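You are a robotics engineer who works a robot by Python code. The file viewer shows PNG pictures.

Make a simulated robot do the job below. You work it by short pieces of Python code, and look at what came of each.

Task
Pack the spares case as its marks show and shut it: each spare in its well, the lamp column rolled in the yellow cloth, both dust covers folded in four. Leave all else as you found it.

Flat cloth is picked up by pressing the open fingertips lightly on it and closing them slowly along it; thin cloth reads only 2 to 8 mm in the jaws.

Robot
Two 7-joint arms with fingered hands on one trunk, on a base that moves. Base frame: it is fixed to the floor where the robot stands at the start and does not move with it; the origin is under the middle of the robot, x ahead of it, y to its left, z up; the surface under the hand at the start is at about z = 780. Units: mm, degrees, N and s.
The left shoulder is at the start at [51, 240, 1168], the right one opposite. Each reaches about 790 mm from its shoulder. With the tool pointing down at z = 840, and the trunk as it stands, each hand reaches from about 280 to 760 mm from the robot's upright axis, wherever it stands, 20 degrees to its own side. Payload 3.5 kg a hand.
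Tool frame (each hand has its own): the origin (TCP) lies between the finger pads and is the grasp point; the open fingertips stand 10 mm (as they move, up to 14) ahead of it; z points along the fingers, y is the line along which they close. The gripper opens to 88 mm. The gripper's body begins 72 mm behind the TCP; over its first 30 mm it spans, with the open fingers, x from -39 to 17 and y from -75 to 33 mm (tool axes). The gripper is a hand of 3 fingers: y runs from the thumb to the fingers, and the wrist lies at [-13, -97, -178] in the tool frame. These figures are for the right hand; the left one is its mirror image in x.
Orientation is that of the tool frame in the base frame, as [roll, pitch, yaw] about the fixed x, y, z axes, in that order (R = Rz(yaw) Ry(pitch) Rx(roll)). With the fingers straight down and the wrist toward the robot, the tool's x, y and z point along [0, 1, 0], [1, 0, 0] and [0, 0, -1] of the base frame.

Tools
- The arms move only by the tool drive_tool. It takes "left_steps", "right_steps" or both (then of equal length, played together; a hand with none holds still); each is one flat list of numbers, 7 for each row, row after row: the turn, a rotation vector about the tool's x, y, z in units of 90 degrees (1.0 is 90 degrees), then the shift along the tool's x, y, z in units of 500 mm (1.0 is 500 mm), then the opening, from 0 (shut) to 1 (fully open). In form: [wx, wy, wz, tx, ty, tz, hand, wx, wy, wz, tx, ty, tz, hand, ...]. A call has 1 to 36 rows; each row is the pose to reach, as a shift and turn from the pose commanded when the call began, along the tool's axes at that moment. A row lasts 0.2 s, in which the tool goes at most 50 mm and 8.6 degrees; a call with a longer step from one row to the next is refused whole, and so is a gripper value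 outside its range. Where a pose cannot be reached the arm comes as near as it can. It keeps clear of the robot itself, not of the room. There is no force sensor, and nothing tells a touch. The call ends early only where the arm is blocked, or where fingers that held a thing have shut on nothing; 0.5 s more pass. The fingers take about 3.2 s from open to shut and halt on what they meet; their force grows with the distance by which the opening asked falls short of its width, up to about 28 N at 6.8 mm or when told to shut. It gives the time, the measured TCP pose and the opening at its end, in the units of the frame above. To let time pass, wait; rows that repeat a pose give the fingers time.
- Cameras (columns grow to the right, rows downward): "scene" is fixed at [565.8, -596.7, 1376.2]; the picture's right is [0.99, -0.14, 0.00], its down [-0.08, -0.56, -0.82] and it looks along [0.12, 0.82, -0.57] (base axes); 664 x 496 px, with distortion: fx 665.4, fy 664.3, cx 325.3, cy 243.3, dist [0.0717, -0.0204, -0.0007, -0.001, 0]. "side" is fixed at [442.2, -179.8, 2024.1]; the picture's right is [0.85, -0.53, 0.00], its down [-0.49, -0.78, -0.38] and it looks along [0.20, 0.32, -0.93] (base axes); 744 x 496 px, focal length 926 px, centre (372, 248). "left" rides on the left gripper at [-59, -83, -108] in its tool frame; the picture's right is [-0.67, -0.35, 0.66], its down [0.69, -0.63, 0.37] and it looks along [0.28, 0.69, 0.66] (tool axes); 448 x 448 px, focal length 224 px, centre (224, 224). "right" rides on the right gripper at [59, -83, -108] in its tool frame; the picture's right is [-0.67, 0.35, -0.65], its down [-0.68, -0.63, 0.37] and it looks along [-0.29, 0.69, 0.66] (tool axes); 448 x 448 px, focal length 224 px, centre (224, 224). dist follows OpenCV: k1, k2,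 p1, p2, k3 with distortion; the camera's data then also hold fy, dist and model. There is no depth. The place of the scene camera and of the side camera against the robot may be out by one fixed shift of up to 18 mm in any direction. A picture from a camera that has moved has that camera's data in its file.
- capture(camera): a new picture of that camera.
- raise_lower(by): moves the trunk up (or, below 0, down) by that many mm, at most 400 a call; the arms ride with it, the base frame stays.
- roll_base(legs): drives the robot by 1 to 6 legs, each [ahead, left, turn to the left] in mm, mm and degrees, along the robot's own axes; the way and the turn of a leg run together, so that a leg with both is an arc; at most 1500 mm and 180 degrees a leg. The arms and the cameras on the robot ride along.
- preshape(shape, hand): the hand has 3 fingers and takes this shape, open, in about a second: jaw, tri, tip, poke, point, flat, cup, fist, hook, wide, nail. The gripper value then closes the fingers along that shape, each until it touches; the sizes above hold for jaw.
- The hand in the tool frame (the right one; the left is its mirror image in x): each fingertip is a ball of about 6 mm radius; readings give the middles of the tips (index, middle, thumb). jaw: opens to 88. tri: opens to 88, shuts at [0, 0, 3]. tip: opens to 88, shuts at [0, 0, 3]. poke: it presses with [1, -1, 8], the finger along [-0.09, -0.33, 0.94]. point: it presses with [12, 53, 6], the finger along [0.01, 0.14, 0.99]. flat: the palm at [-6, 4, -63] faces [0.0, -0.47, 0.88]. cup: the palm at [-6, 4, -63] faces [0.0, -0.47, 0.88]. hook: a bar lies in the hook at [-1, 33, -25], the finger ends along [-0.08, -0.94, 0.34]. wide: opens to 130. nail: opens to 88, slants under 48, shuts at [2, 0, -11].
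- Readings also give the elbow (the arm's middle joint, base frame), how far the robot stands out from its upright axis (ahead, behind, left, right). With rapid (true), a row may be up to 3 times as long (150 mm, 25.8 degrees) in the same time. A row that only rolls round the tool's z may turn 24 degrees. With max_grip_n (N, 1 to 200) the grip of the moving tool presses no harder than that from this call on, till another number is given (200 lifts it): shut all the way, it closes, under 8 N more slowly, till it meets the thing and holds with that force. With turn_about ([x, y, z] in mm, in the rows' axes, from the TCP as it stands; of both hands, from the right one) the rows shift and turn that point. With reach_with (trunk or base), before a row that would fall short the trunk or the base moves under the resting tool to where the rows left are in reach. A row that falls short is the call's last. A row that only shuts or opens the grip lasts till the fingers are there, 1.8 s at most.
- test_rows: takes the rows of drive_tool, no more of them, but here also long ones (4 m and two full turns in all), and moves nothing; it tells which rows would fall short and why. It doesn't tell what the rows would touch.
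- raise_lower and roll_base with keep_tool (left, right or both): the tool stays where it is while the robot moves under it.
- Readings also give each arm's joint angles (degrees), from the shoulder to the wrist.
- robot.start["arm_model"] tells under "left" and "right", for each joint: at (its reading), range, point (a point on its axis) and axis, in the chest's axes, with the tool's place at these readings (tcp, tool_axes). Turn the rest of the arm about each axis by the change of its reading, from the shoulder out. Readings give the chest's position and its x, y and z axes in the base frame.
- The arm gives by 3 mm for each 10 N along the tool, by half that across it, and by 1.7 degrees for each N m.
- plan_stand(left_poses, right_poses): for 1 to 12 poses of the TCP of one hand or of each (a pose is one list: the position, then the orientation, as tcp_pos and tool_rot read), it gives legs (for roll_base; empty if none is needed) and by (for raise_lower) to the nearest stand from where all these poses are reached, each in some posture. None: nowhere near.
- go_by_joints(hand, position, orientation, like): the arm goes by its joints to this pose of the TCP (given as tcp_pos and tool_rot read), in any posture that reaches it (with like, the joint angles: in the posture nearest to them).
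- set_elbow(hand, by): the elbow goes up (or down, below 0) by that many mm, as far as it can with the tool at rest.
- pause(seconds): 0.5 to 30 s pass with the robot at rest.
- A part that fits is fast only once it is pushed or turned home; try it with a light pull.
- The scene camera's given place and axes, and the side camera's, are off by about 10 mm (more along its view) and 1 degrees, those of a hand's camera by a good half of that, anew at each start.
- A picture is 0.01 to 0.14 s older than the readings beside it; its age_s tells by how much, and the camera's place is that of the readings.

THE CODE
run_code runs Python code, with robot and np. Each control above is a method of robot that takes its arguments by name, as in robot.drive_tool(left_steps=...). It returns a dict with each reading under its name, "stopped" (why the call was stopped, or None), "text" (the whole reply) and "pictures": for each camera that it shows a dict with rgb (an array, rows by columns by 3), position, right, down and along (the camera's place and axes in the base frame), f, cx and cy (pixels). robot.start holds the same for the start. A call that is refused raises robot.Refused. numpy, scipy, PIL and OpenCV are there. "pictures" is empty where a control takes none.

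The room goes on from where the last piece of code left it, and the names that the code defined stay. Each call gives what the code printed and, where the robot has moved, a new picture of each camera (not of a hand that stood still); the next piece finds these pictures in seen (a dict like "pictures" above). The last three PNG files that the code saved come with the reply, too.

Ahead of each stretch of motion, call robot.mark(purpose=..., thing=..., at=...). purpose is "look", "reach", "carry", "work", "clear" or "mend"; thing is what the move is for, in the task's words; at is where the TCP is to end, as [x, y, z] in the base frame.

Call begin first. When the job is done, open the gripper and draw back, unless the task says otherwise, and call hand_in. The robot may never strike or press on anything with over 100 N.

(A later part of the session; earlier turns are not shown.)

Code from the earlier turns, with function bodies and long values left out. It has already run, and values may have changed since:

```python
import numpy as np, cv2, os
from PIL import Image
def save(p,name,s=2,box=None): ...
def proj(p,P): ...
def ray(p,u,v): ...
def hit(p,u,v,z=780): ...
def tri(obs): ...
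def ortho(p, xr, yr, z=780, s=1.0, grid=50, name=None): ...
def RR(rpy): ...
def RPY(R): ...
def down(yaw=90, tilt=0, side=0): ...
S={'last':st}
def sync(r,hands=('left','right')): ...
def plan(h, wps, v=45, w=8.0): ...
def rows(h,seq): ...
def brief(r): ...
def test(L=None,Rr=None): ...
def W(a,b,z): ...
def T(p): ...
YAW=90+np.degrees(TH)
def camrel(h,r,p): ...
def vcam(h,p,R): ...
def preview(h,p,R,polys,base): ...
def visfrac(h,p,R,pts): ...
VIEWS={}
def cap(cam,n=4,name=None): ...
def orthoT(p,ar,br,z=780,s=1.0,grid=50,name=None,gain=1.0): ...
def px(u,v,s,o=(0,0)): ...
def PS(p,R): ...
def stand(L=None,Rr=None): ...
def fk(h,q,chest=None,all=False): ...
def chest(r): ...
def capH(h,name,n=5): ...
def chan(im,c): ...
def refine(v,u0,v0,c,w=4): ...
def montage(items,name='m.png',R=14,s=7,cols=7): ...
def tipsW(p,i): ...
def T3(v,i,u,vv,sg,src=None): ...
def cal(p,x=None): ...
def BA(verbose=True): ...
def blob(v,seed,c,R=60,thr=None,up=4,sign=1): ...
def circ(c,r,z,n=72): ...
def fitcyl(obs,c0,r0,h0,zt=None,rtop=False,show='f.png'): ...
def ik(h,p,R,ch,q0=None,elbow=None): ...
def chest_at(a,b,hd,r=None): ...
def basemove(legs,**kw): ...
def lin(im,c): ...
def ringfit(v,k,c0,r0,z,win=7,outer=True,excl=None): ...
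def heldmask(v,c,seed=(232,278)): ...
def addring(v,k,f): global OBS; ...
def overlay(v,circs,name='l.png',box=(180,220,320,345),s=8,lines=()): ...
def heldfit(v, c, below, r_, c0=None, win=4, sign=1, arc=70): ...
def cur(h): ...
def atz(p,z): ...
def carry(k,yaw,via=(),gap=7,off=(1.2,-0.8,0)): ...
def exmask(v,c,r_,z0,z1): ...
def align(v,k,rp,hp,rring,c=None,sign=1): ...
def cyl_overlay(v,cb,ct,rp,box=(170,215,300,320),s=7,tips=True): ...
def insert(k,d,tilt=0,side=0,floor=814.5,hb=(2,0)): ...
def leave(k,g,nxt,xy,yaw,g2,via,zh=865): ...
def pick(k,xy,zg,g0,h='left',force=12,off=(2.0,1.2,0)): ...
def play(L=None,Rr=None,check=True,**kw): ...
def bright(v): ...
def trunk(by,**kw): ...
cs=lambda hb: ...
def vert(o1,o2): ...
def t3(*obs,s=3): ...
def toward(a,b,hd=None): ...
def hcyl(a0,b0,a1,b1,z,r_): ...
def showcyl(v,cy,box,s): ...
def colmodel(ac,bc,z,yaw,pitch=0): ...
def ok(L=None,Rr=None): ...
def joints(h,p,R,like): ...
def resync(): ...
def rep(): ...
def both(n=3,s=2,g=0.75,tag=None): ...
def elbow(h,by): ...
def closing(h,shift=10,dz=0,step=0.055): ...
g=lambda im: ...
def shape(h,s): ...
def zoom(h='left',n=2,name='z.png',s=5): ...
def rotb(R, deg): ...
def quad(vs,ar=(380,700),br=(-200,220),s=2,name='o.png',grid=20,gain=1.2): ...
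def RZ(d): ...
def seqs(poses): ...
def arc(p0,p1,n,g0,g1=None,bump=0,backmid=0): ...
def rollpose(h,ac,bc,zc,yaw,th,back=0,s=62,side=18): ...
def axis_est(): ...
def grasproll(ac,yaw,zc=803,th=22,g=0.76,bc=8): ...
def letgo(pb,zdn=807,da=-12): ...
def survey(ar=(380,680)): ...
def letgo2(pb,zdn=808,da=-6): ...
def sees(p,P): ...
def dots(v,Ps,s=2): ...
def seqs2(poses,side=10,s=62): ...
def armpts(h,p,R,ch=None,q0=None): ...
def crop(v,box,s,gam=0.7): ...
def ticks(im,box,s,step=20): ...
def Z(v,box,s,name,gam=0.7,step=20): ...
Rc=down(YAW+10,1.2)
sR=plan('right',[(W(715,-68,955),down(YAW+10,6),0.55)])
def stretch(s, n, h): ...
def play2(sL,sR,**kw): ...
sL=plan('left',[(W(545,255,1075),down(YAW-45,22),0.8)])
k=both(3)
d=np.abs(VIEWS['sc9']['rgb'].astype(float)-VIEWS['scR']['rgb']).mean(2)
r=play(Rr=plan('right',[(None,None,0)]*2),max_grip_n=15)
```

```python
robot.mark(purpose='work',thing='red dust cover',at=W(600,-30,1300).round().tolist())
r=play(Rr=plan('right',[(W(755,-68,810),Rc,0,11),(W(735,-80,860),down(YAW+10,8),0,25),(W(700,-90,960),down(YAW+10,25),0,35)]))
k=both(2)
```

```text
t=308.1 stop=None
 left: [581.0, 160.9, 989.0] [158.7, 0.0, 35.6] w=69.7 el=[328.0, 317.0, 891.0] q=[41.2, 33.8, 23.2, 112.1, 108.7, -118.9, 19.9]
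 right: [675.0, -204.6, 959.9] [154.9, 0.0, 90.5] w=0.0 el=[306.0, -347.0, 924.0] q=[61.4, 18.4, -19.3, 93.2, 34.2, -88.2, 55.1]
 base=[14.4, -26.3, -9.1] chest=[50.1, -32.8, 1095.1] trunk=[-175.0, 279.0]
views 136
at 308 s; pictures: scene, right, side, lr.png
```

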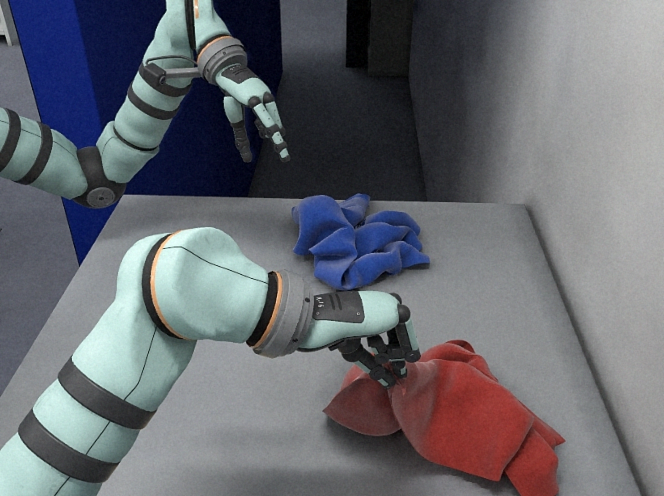

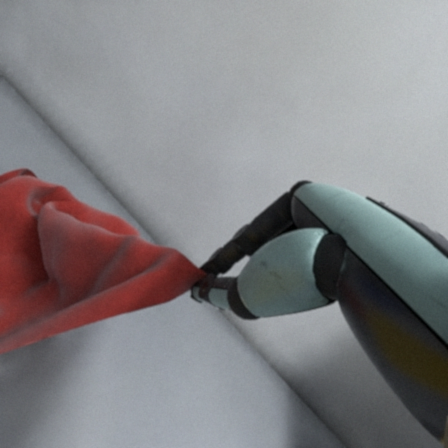

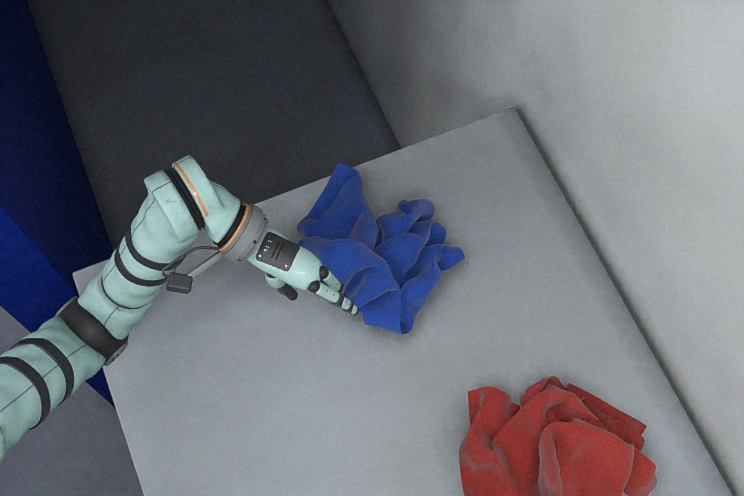

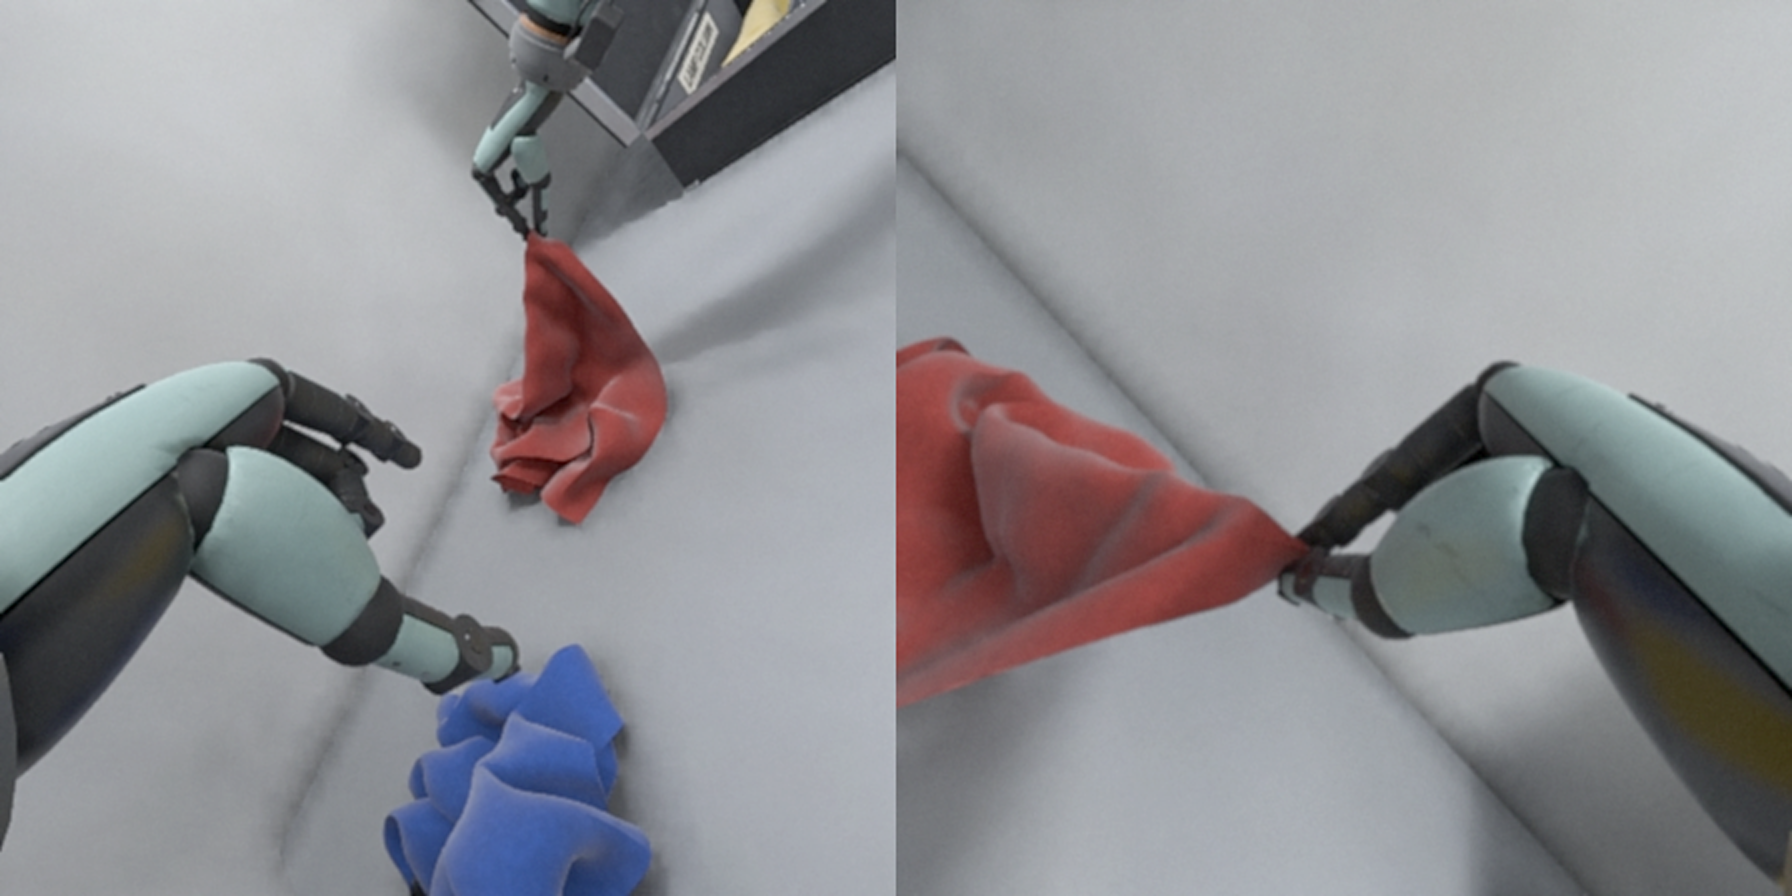

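```python
cap('scene',6,'sc9');cap('side',6,'si9');capH('left','lA',6)
Z('sc9',(310,325,580,496),5,'a.png');Z('si9',(440,360,680,496),5,'b.png');Z('lA',(230,100,350,275),7,'c.png')
```

```text
at 308 s; pictures: a.png, b.png, c.png
```

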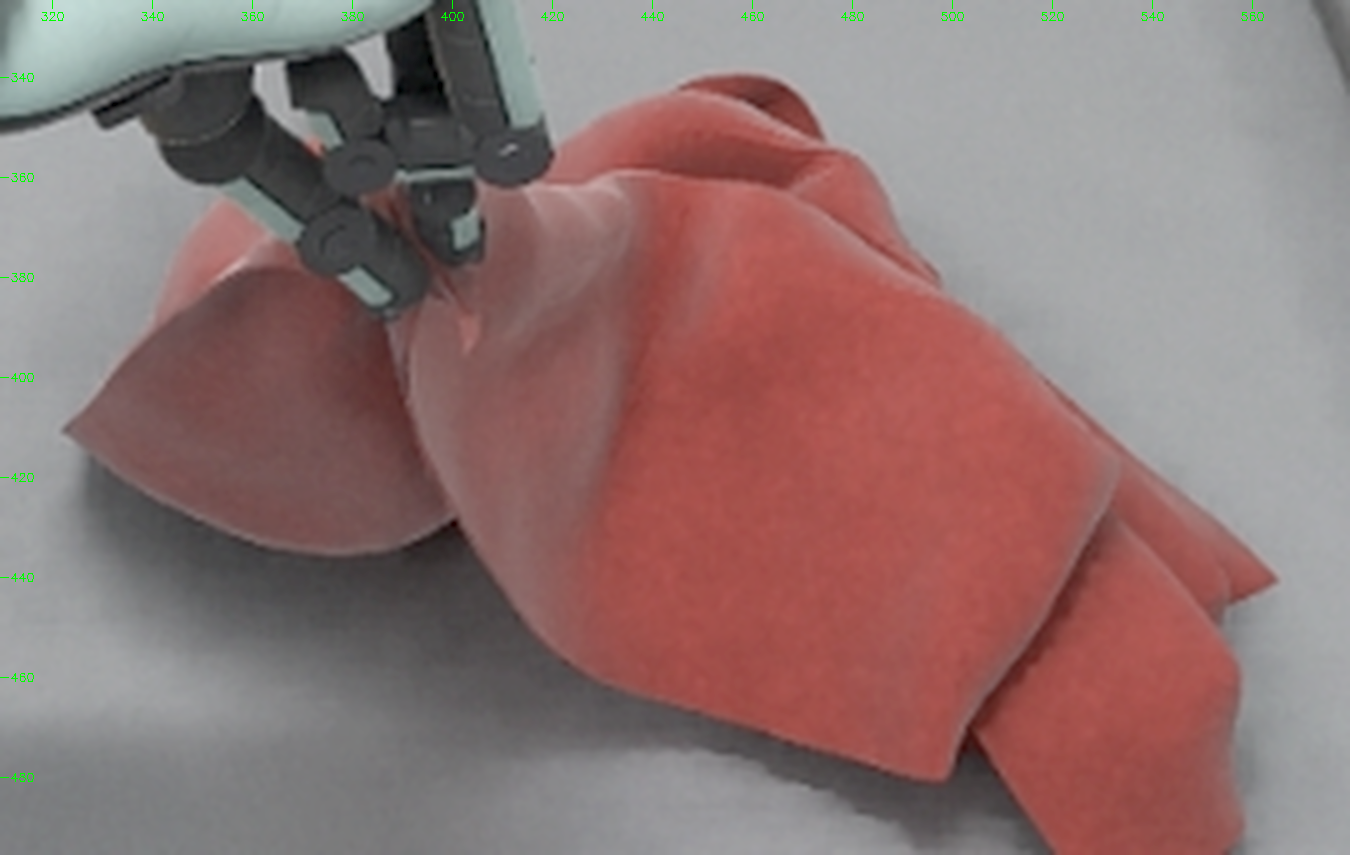

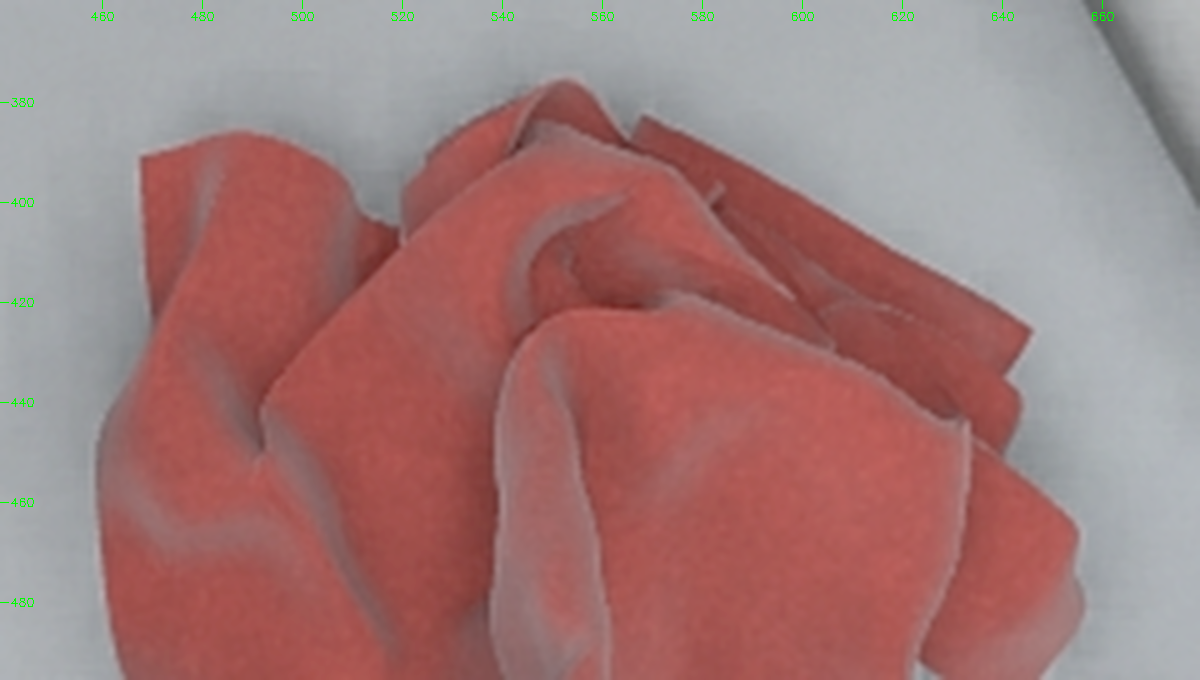

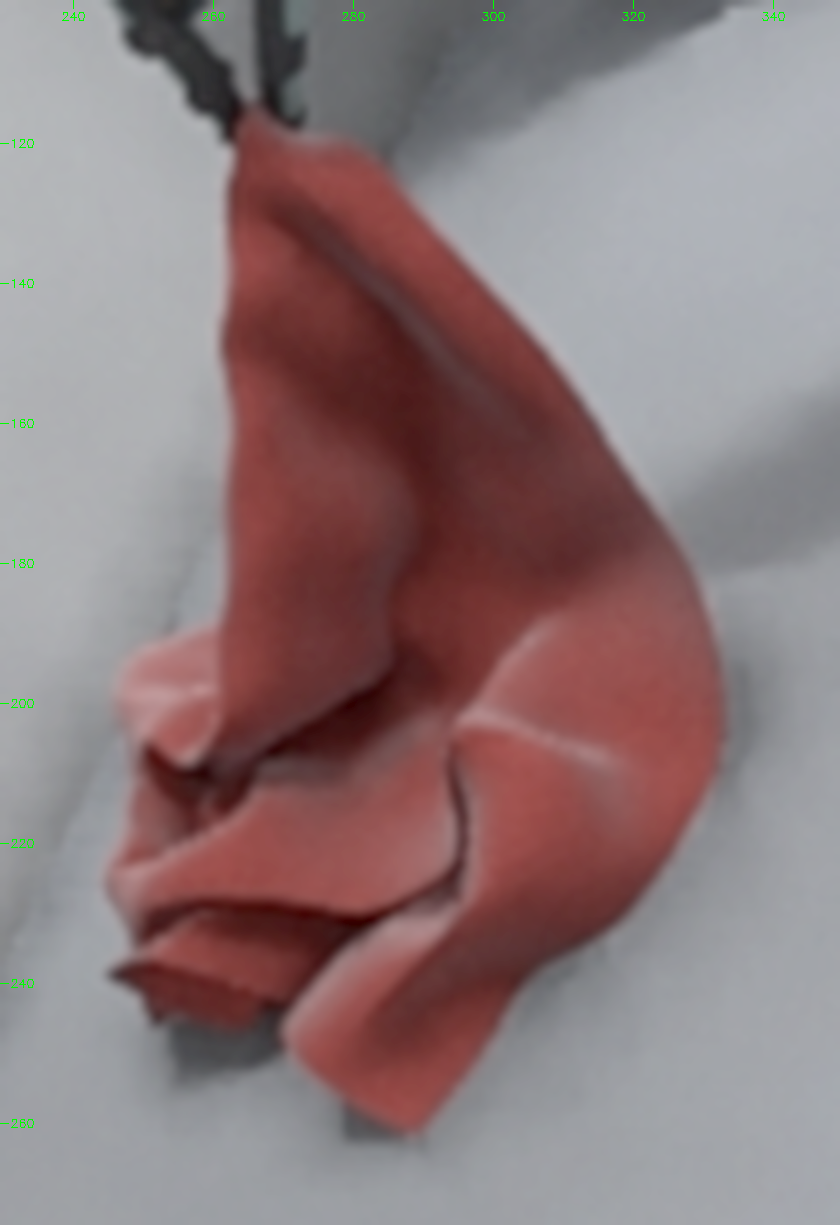

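```python
def tt(*obs):
    X,e=tri([(cal(v),u,w) for v,u,w in obs]);print(T(X).round(1),[x.tolist() for x in e]);return T(X)
C1=tt(('si9',467.6,391),('lA',289,261.3))
tt(('si9',486,386),('lA',271,247.5))
tt(('si9',470,423),('lA',304,240))
tt(('si9',459.5,455),('sc9',322,411),('lA',333,200))
tt(('si9',568,382.6),('lA',251,245.5))
tt(('si9',552,375.5),('lA',245.5,238.5))
tt(('si9',645.5,425.5),('sc9',565,440.5))
ims=[orthoT(cal(v),(640,780),(40,180),z=790,s=5,grid=20,gain=1.3) for v in('si9','lA')]
Image.fromarray(np.hstack(ims)).save('o.png')
```

```text
[697.2 128.9 785.9] [[-0.0, 0.1], [-0.1, 0.0]]
[715.6 119.4 819.7] [[-0.0, 0.1], [-0.1, 0.1]]
[680.   87.2 786.6] [[-0.7, 1.6], [-1.2, 0.6]]
[636.2  30.7 795. ] [[-1.6, 22.0], [5.3, -14.8], [-3.6, 8.2]]
[825.4  85.9 788.8] [[-0.1, 0.3], [-0.2, 0.1]]
[798.1  95.8 827.5] [[-0.3, 1.3], [-0.7, 0.5]]
[897.   -4.2 778.1] [[0.2, -0.1], [-0.2, 0.0]]
at 308 s; pictures: o.png
```

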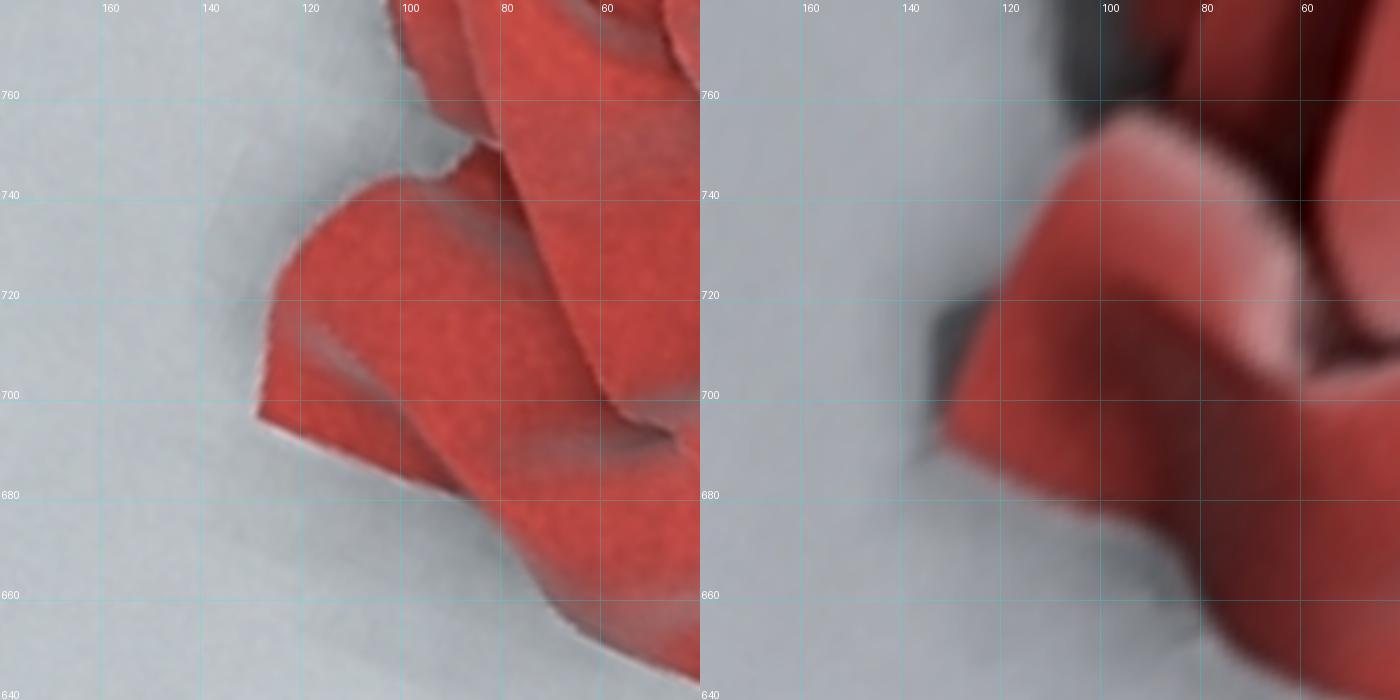

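```python
r=play(Rr=plan('right',[(W(735,-40,1080),down(YAW+12,42),0,40),(W(750,10,1230),down(YAW+15,60),0,40)]))
print(T(np.array(r['right_elbow'])).round())
if r['right_elbow'][2]>985:
    r=basemove(toward(10,-85));print(T(np.array(r['robot x, y, heading'][:2]+[0])),T(np.array(r['left_elbow'])).round(),T(np.array(r['right_elbow'])).round())
    r=trunk(82);print(T(np.array(r['left_elbow'])).round(),T(np.array(r['right_elbow'])).round(),T(np.array(r['right_tcp_pos'])).round())
k=both(2)
```

```text
t=310.2 stop=None
 left: [581.1, 161.0, 989.0] [158.7, 0.0, 35.6] w=69.7 el=[328.0, 317.0, 892.0] q=[41.2, 33.7, 23.2, 112.1, 108.7, -118.9, 19.9]
 right: [740.7, -114.7, 1229.7] [120.0, 0.2, 95.4] w=0.0 el=[369.0, -295.0, 1057.0] q=[89.2, 15.4, -22.0, 75.2, 13.1, -60.0, 55.5]
 base=[14.4, -26.3, -9.1] chest=[50.3, -32.4, 1095.5] trunk=[-175.0, 279.0]
[ 413. -230. 1057.]
t=311.8 stop=None
 left: [562.1, 103.5, 989.0] [158.7, 0.0, 35.8] w=69.7 el=[308.0, 259.0, 891.0] q=[41.1, 33.7, 23.2, 112.1, 108.7, -118.9, 19.8]
 right: [722.5, -171.4, 1229.9] [120.1, 0.0, 95.7] w=0.0 el=[351.0, -353.0, 1057.0] q=[89.3, 15.3, -21.9, 75.0, 13.2, -59.9, 55.5]
 base=[-4.7, -89.8, -8.9] chest=[31.6, -91.3, 1095.5] trunk=[-176.0, 279.0]
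[ 10.19 -89.34   0.  ] [261. 306. 891.] [ 404. -290. 1057.]
t=313.4 stop=None
 left: [563.3, 104.0, 1069.5] [158.7, -0.1, 35.7] w=69.7 el=[256.0, 372.0, 1085.0] q=[34.9, 64.3, -6.5, 104.5, 109.4, -70.5, 2.0]
 right: [724.1, -171.0, 1310.2] [119.9, 0.2, 95.8] w=0.0 el=[316.0, -295.0, 1135.0] q=[83.6, 1.4, -3.6, 64.2, 3.7, -48.5, 35.2]
 base=[-4.7, -89.5, -8.9] chest=[1.5, -85.5, 1181.6] trunk=[-258.0, 197.0]
[[0.9822, -0.1542, -0.1072], [0.1549, 0.9879, -0.0016], [0.1061, -0.015, 0.9942]] [740.0, 250.0, 570.0, 310.0] None
[ 191.  409. 1085.] [ 360. -239. 1135.] [ 742.  -49. 1310.]
views 137
at 314 s; pictures: scene, right, left, side, lr.png
```

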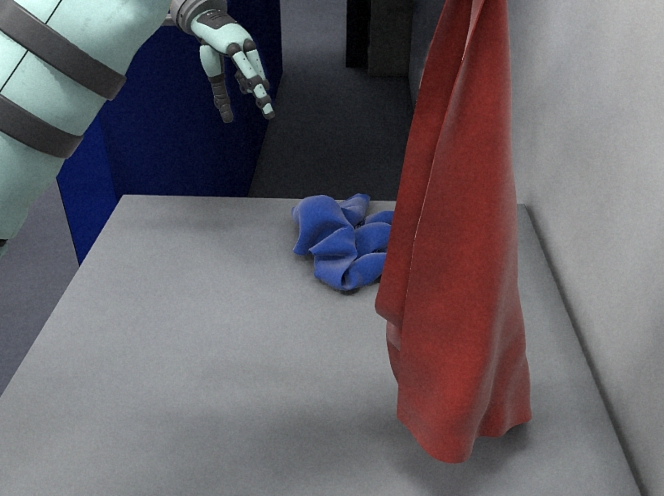

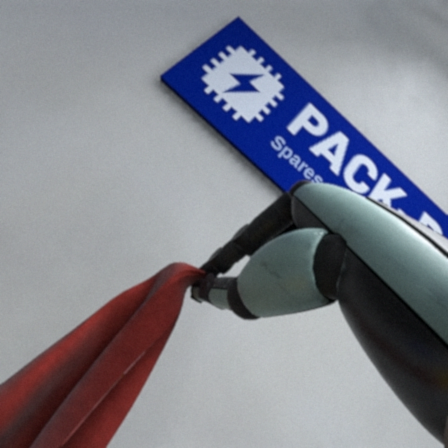

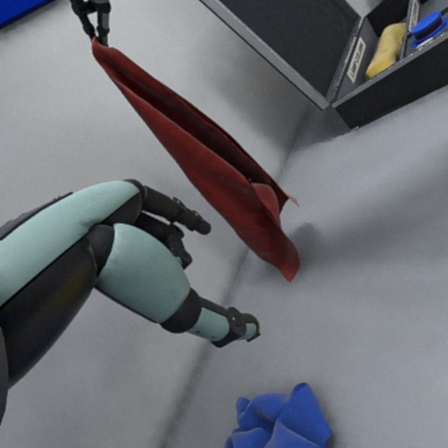

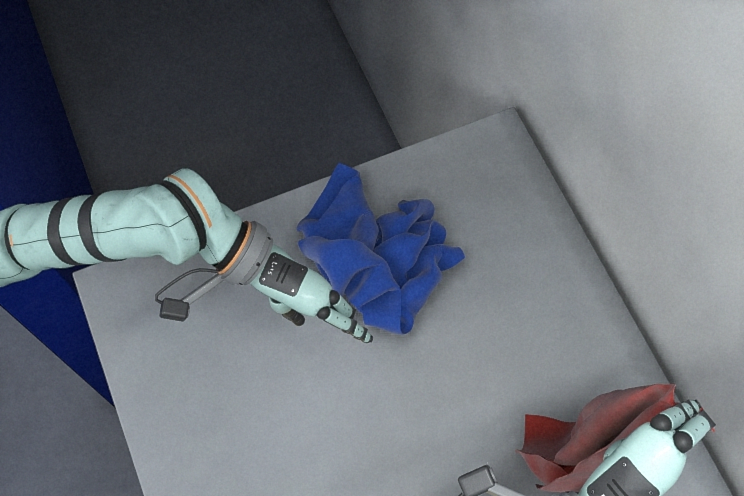

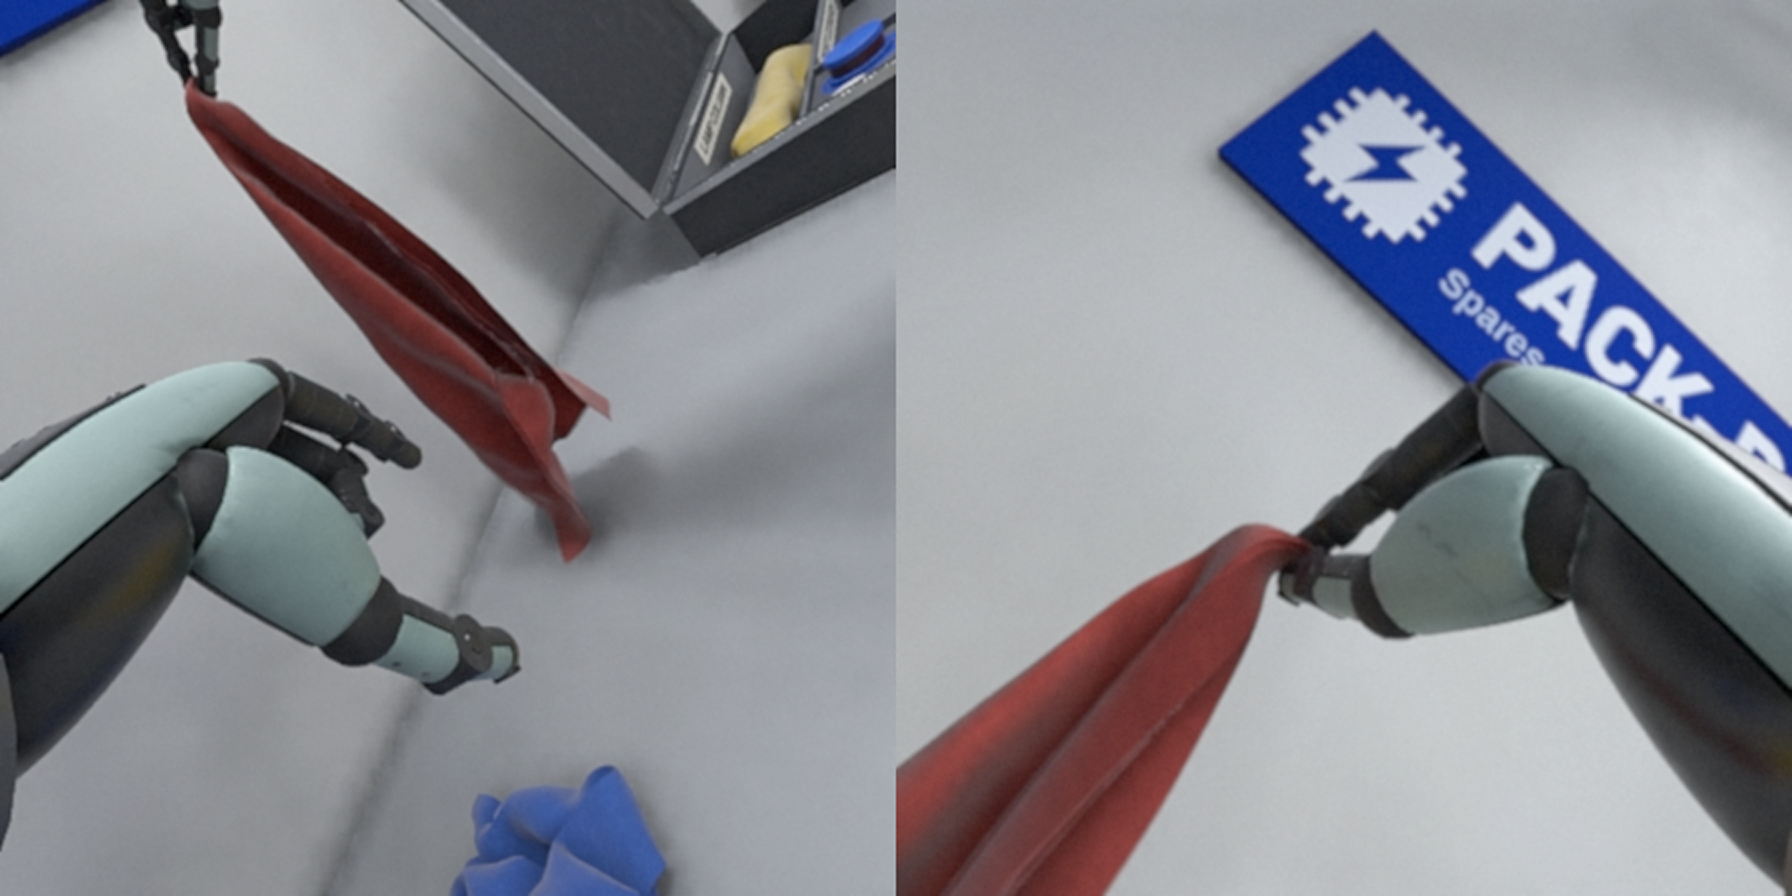

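```python
cap('scene',6,'sc9');cap('side',6,'si9');capH('left','lA',6)
Z('sc9',(340,230,570,480),5,'a.png',0.55);Z('si9',(500,360,730,496),6,'b.png',0.55);Z('lA',(200,140,330,295),8,'c.png',0.55)
```

```text
at 316 s; pictures: a.png, b.png, c.png
```

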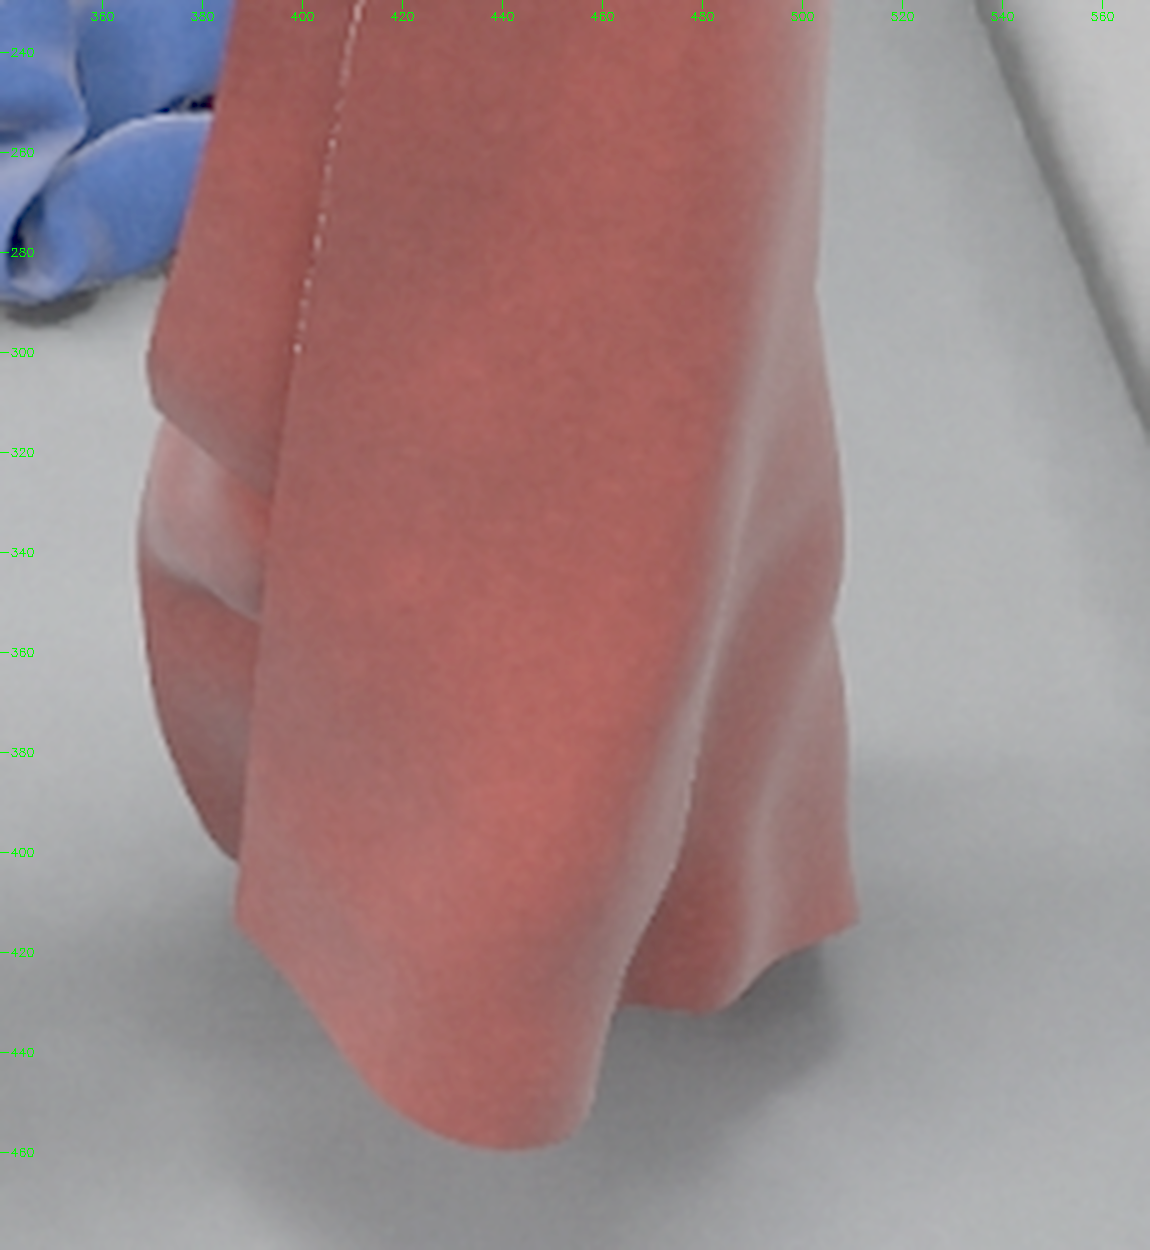

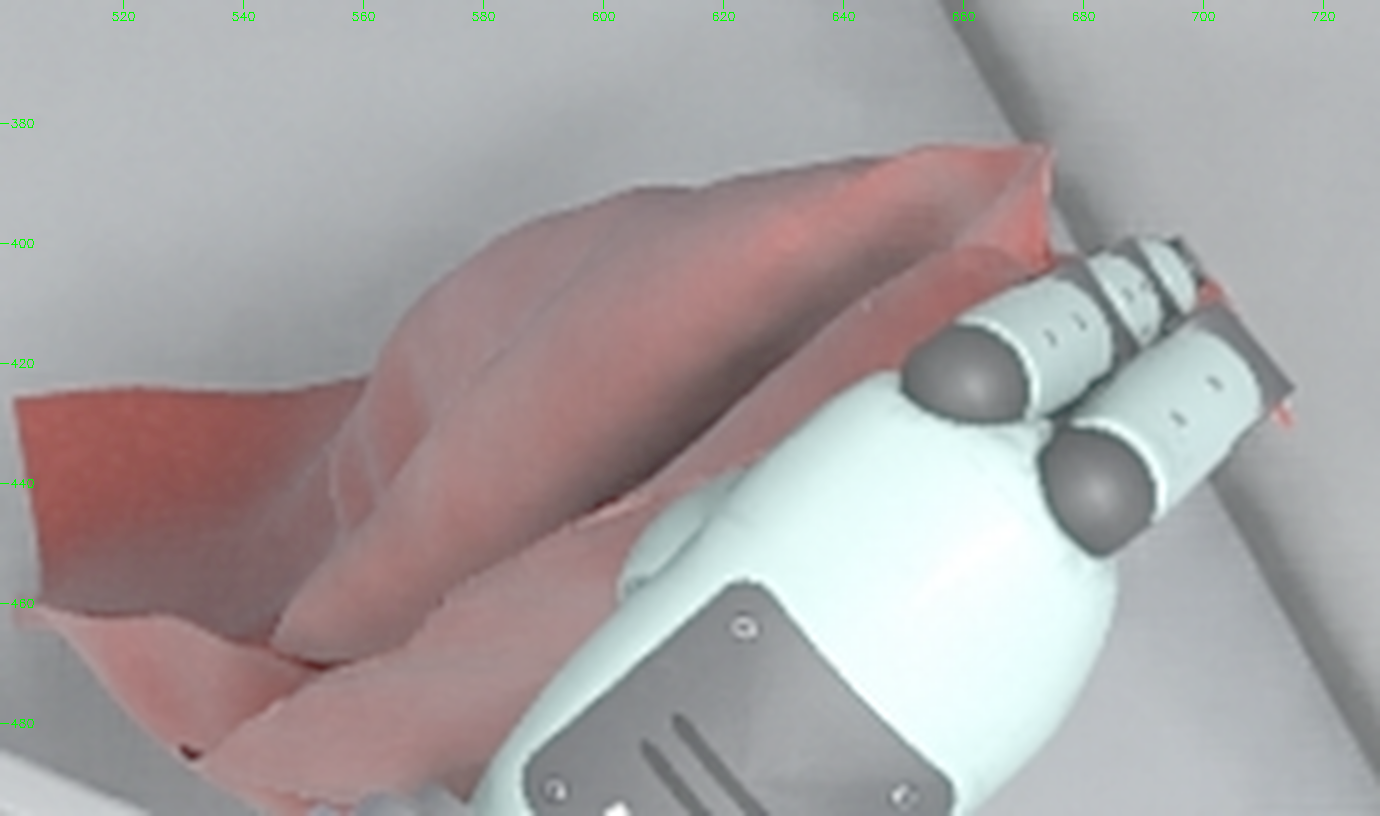

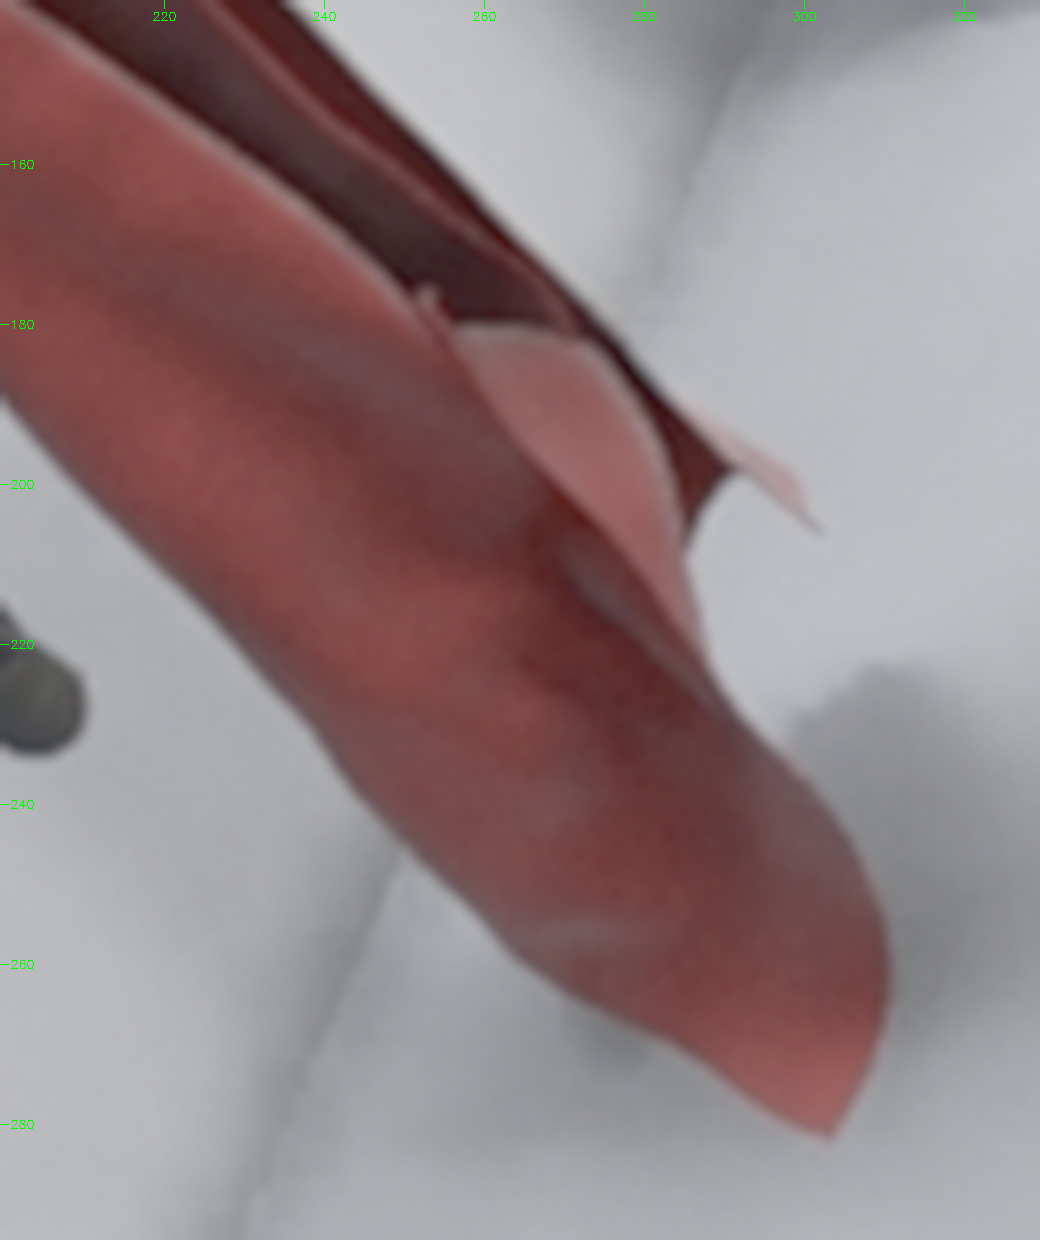

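```python
sR=plan('right',[(W(640,-25,1430),down(YAW-5,78),0,14.5)]);print(len(sR))
r=play(Rr=sR)
r=robot.pause(seconds=2.0);S['last']=r
def snap(tag,n=1):
    capH('left','l'+tag,n);cap('scene',n,'sc'+tag);cap('side',n,'si'+tag);capH('right','r'+tag,n)
snap('A');t0=robot.capture(camera='scene');print(t0.get('t'))
d=np.abs(t0['pictures']['scene']['rgb'].astype(float)-VIEWS['scA']['rgb']).mean(2)
Image.fromarray(np.hstack([g(VIEWS['scA']['rgb']),np.dstack([np.clip(d*6,0,255).astype(np.uint8)]*3)])).save('o.png')
```

```text
11
OFF right [-1.7 -0.7  2.2] 0.4
t=319.0 stop=None
 left: [562.3, 104.3, 1070.7] [158.7, 0.0, 35.7] w=69.7 el=[255.0, 372.0, 1085.0] q=[34.8, 64.4, -6.4, 104.5, 109.5, -70.6, 2.1]
 right: [625.4, -131.0, 1432.2] [102.1, -0.4, 75.4] w=0.0 el=[322.0, -292.0, 1198.0] q=[95.3, 6.6, -28.9, 74.4, -11.7, -81.7, 77.5]
 base=[-4.6, -89.5, -8.9] chest=[1.0, -85.2, 1182.3] trunk=[-258.0, 197.0]
None
at 321 s; pictures: scene, right, side, o.png
```

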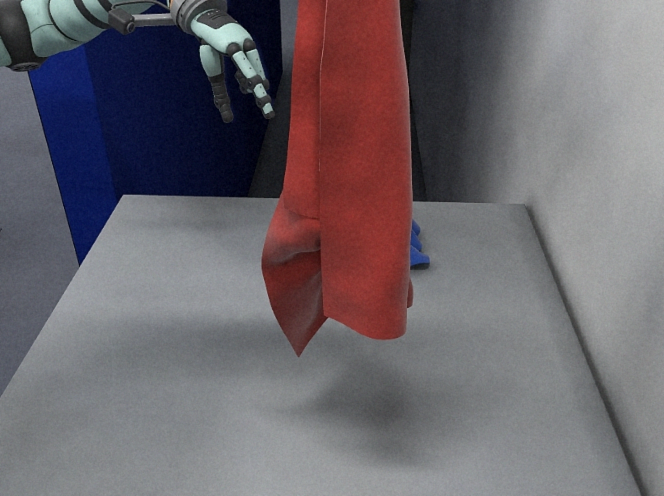

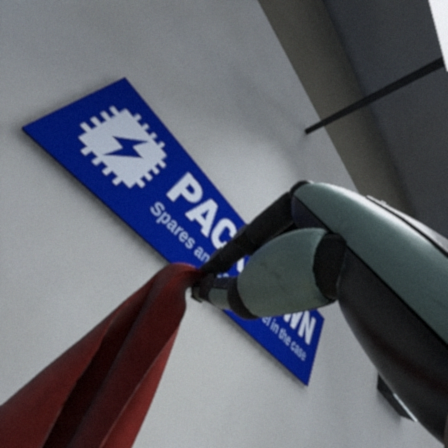

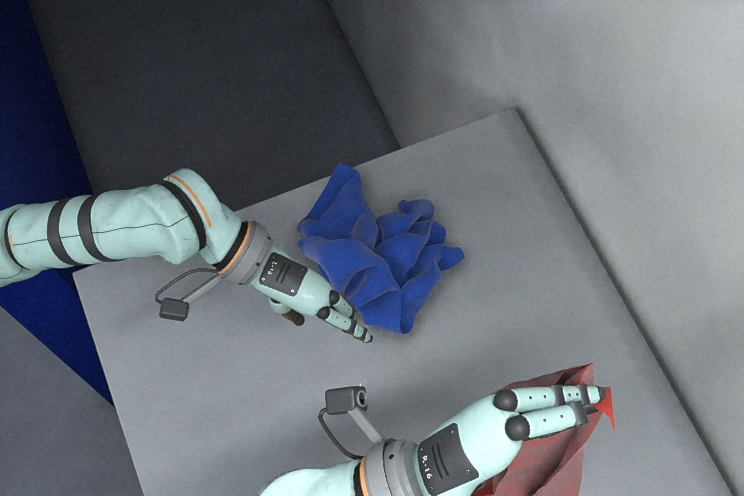

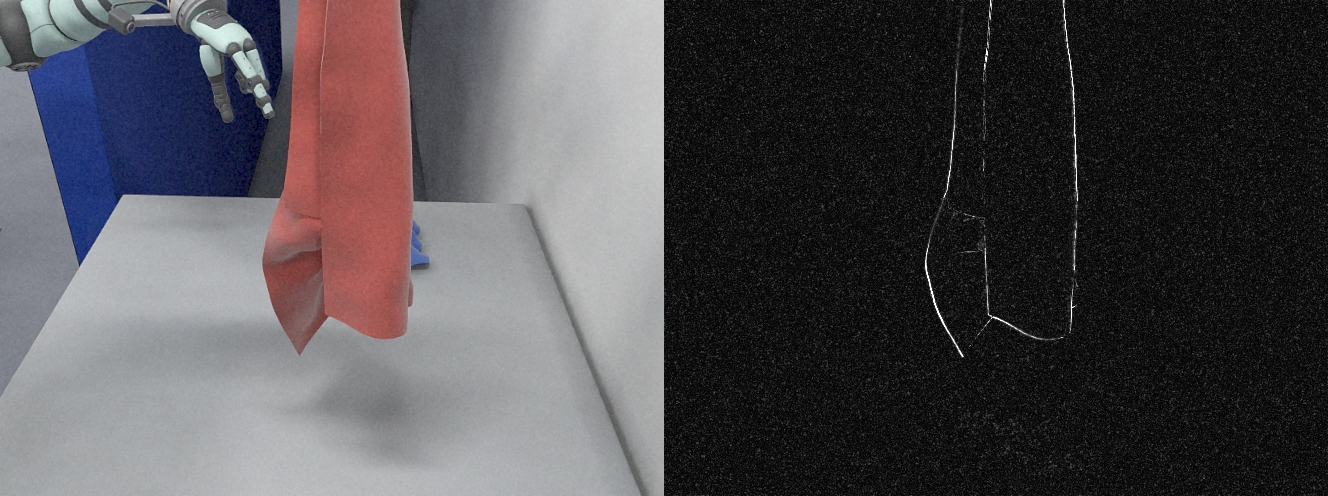

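```python
snap('A',2)
Z('scA',(240,170,440,370),5,'a.png',0.55);Z('lA',(150,40,400,290),5,'c.png',0.55);Z('rA',(20,70,340,390),3,'b.png',0.7)
```

```text
at 321 s; pictures: a.png, c.png, b.png
```

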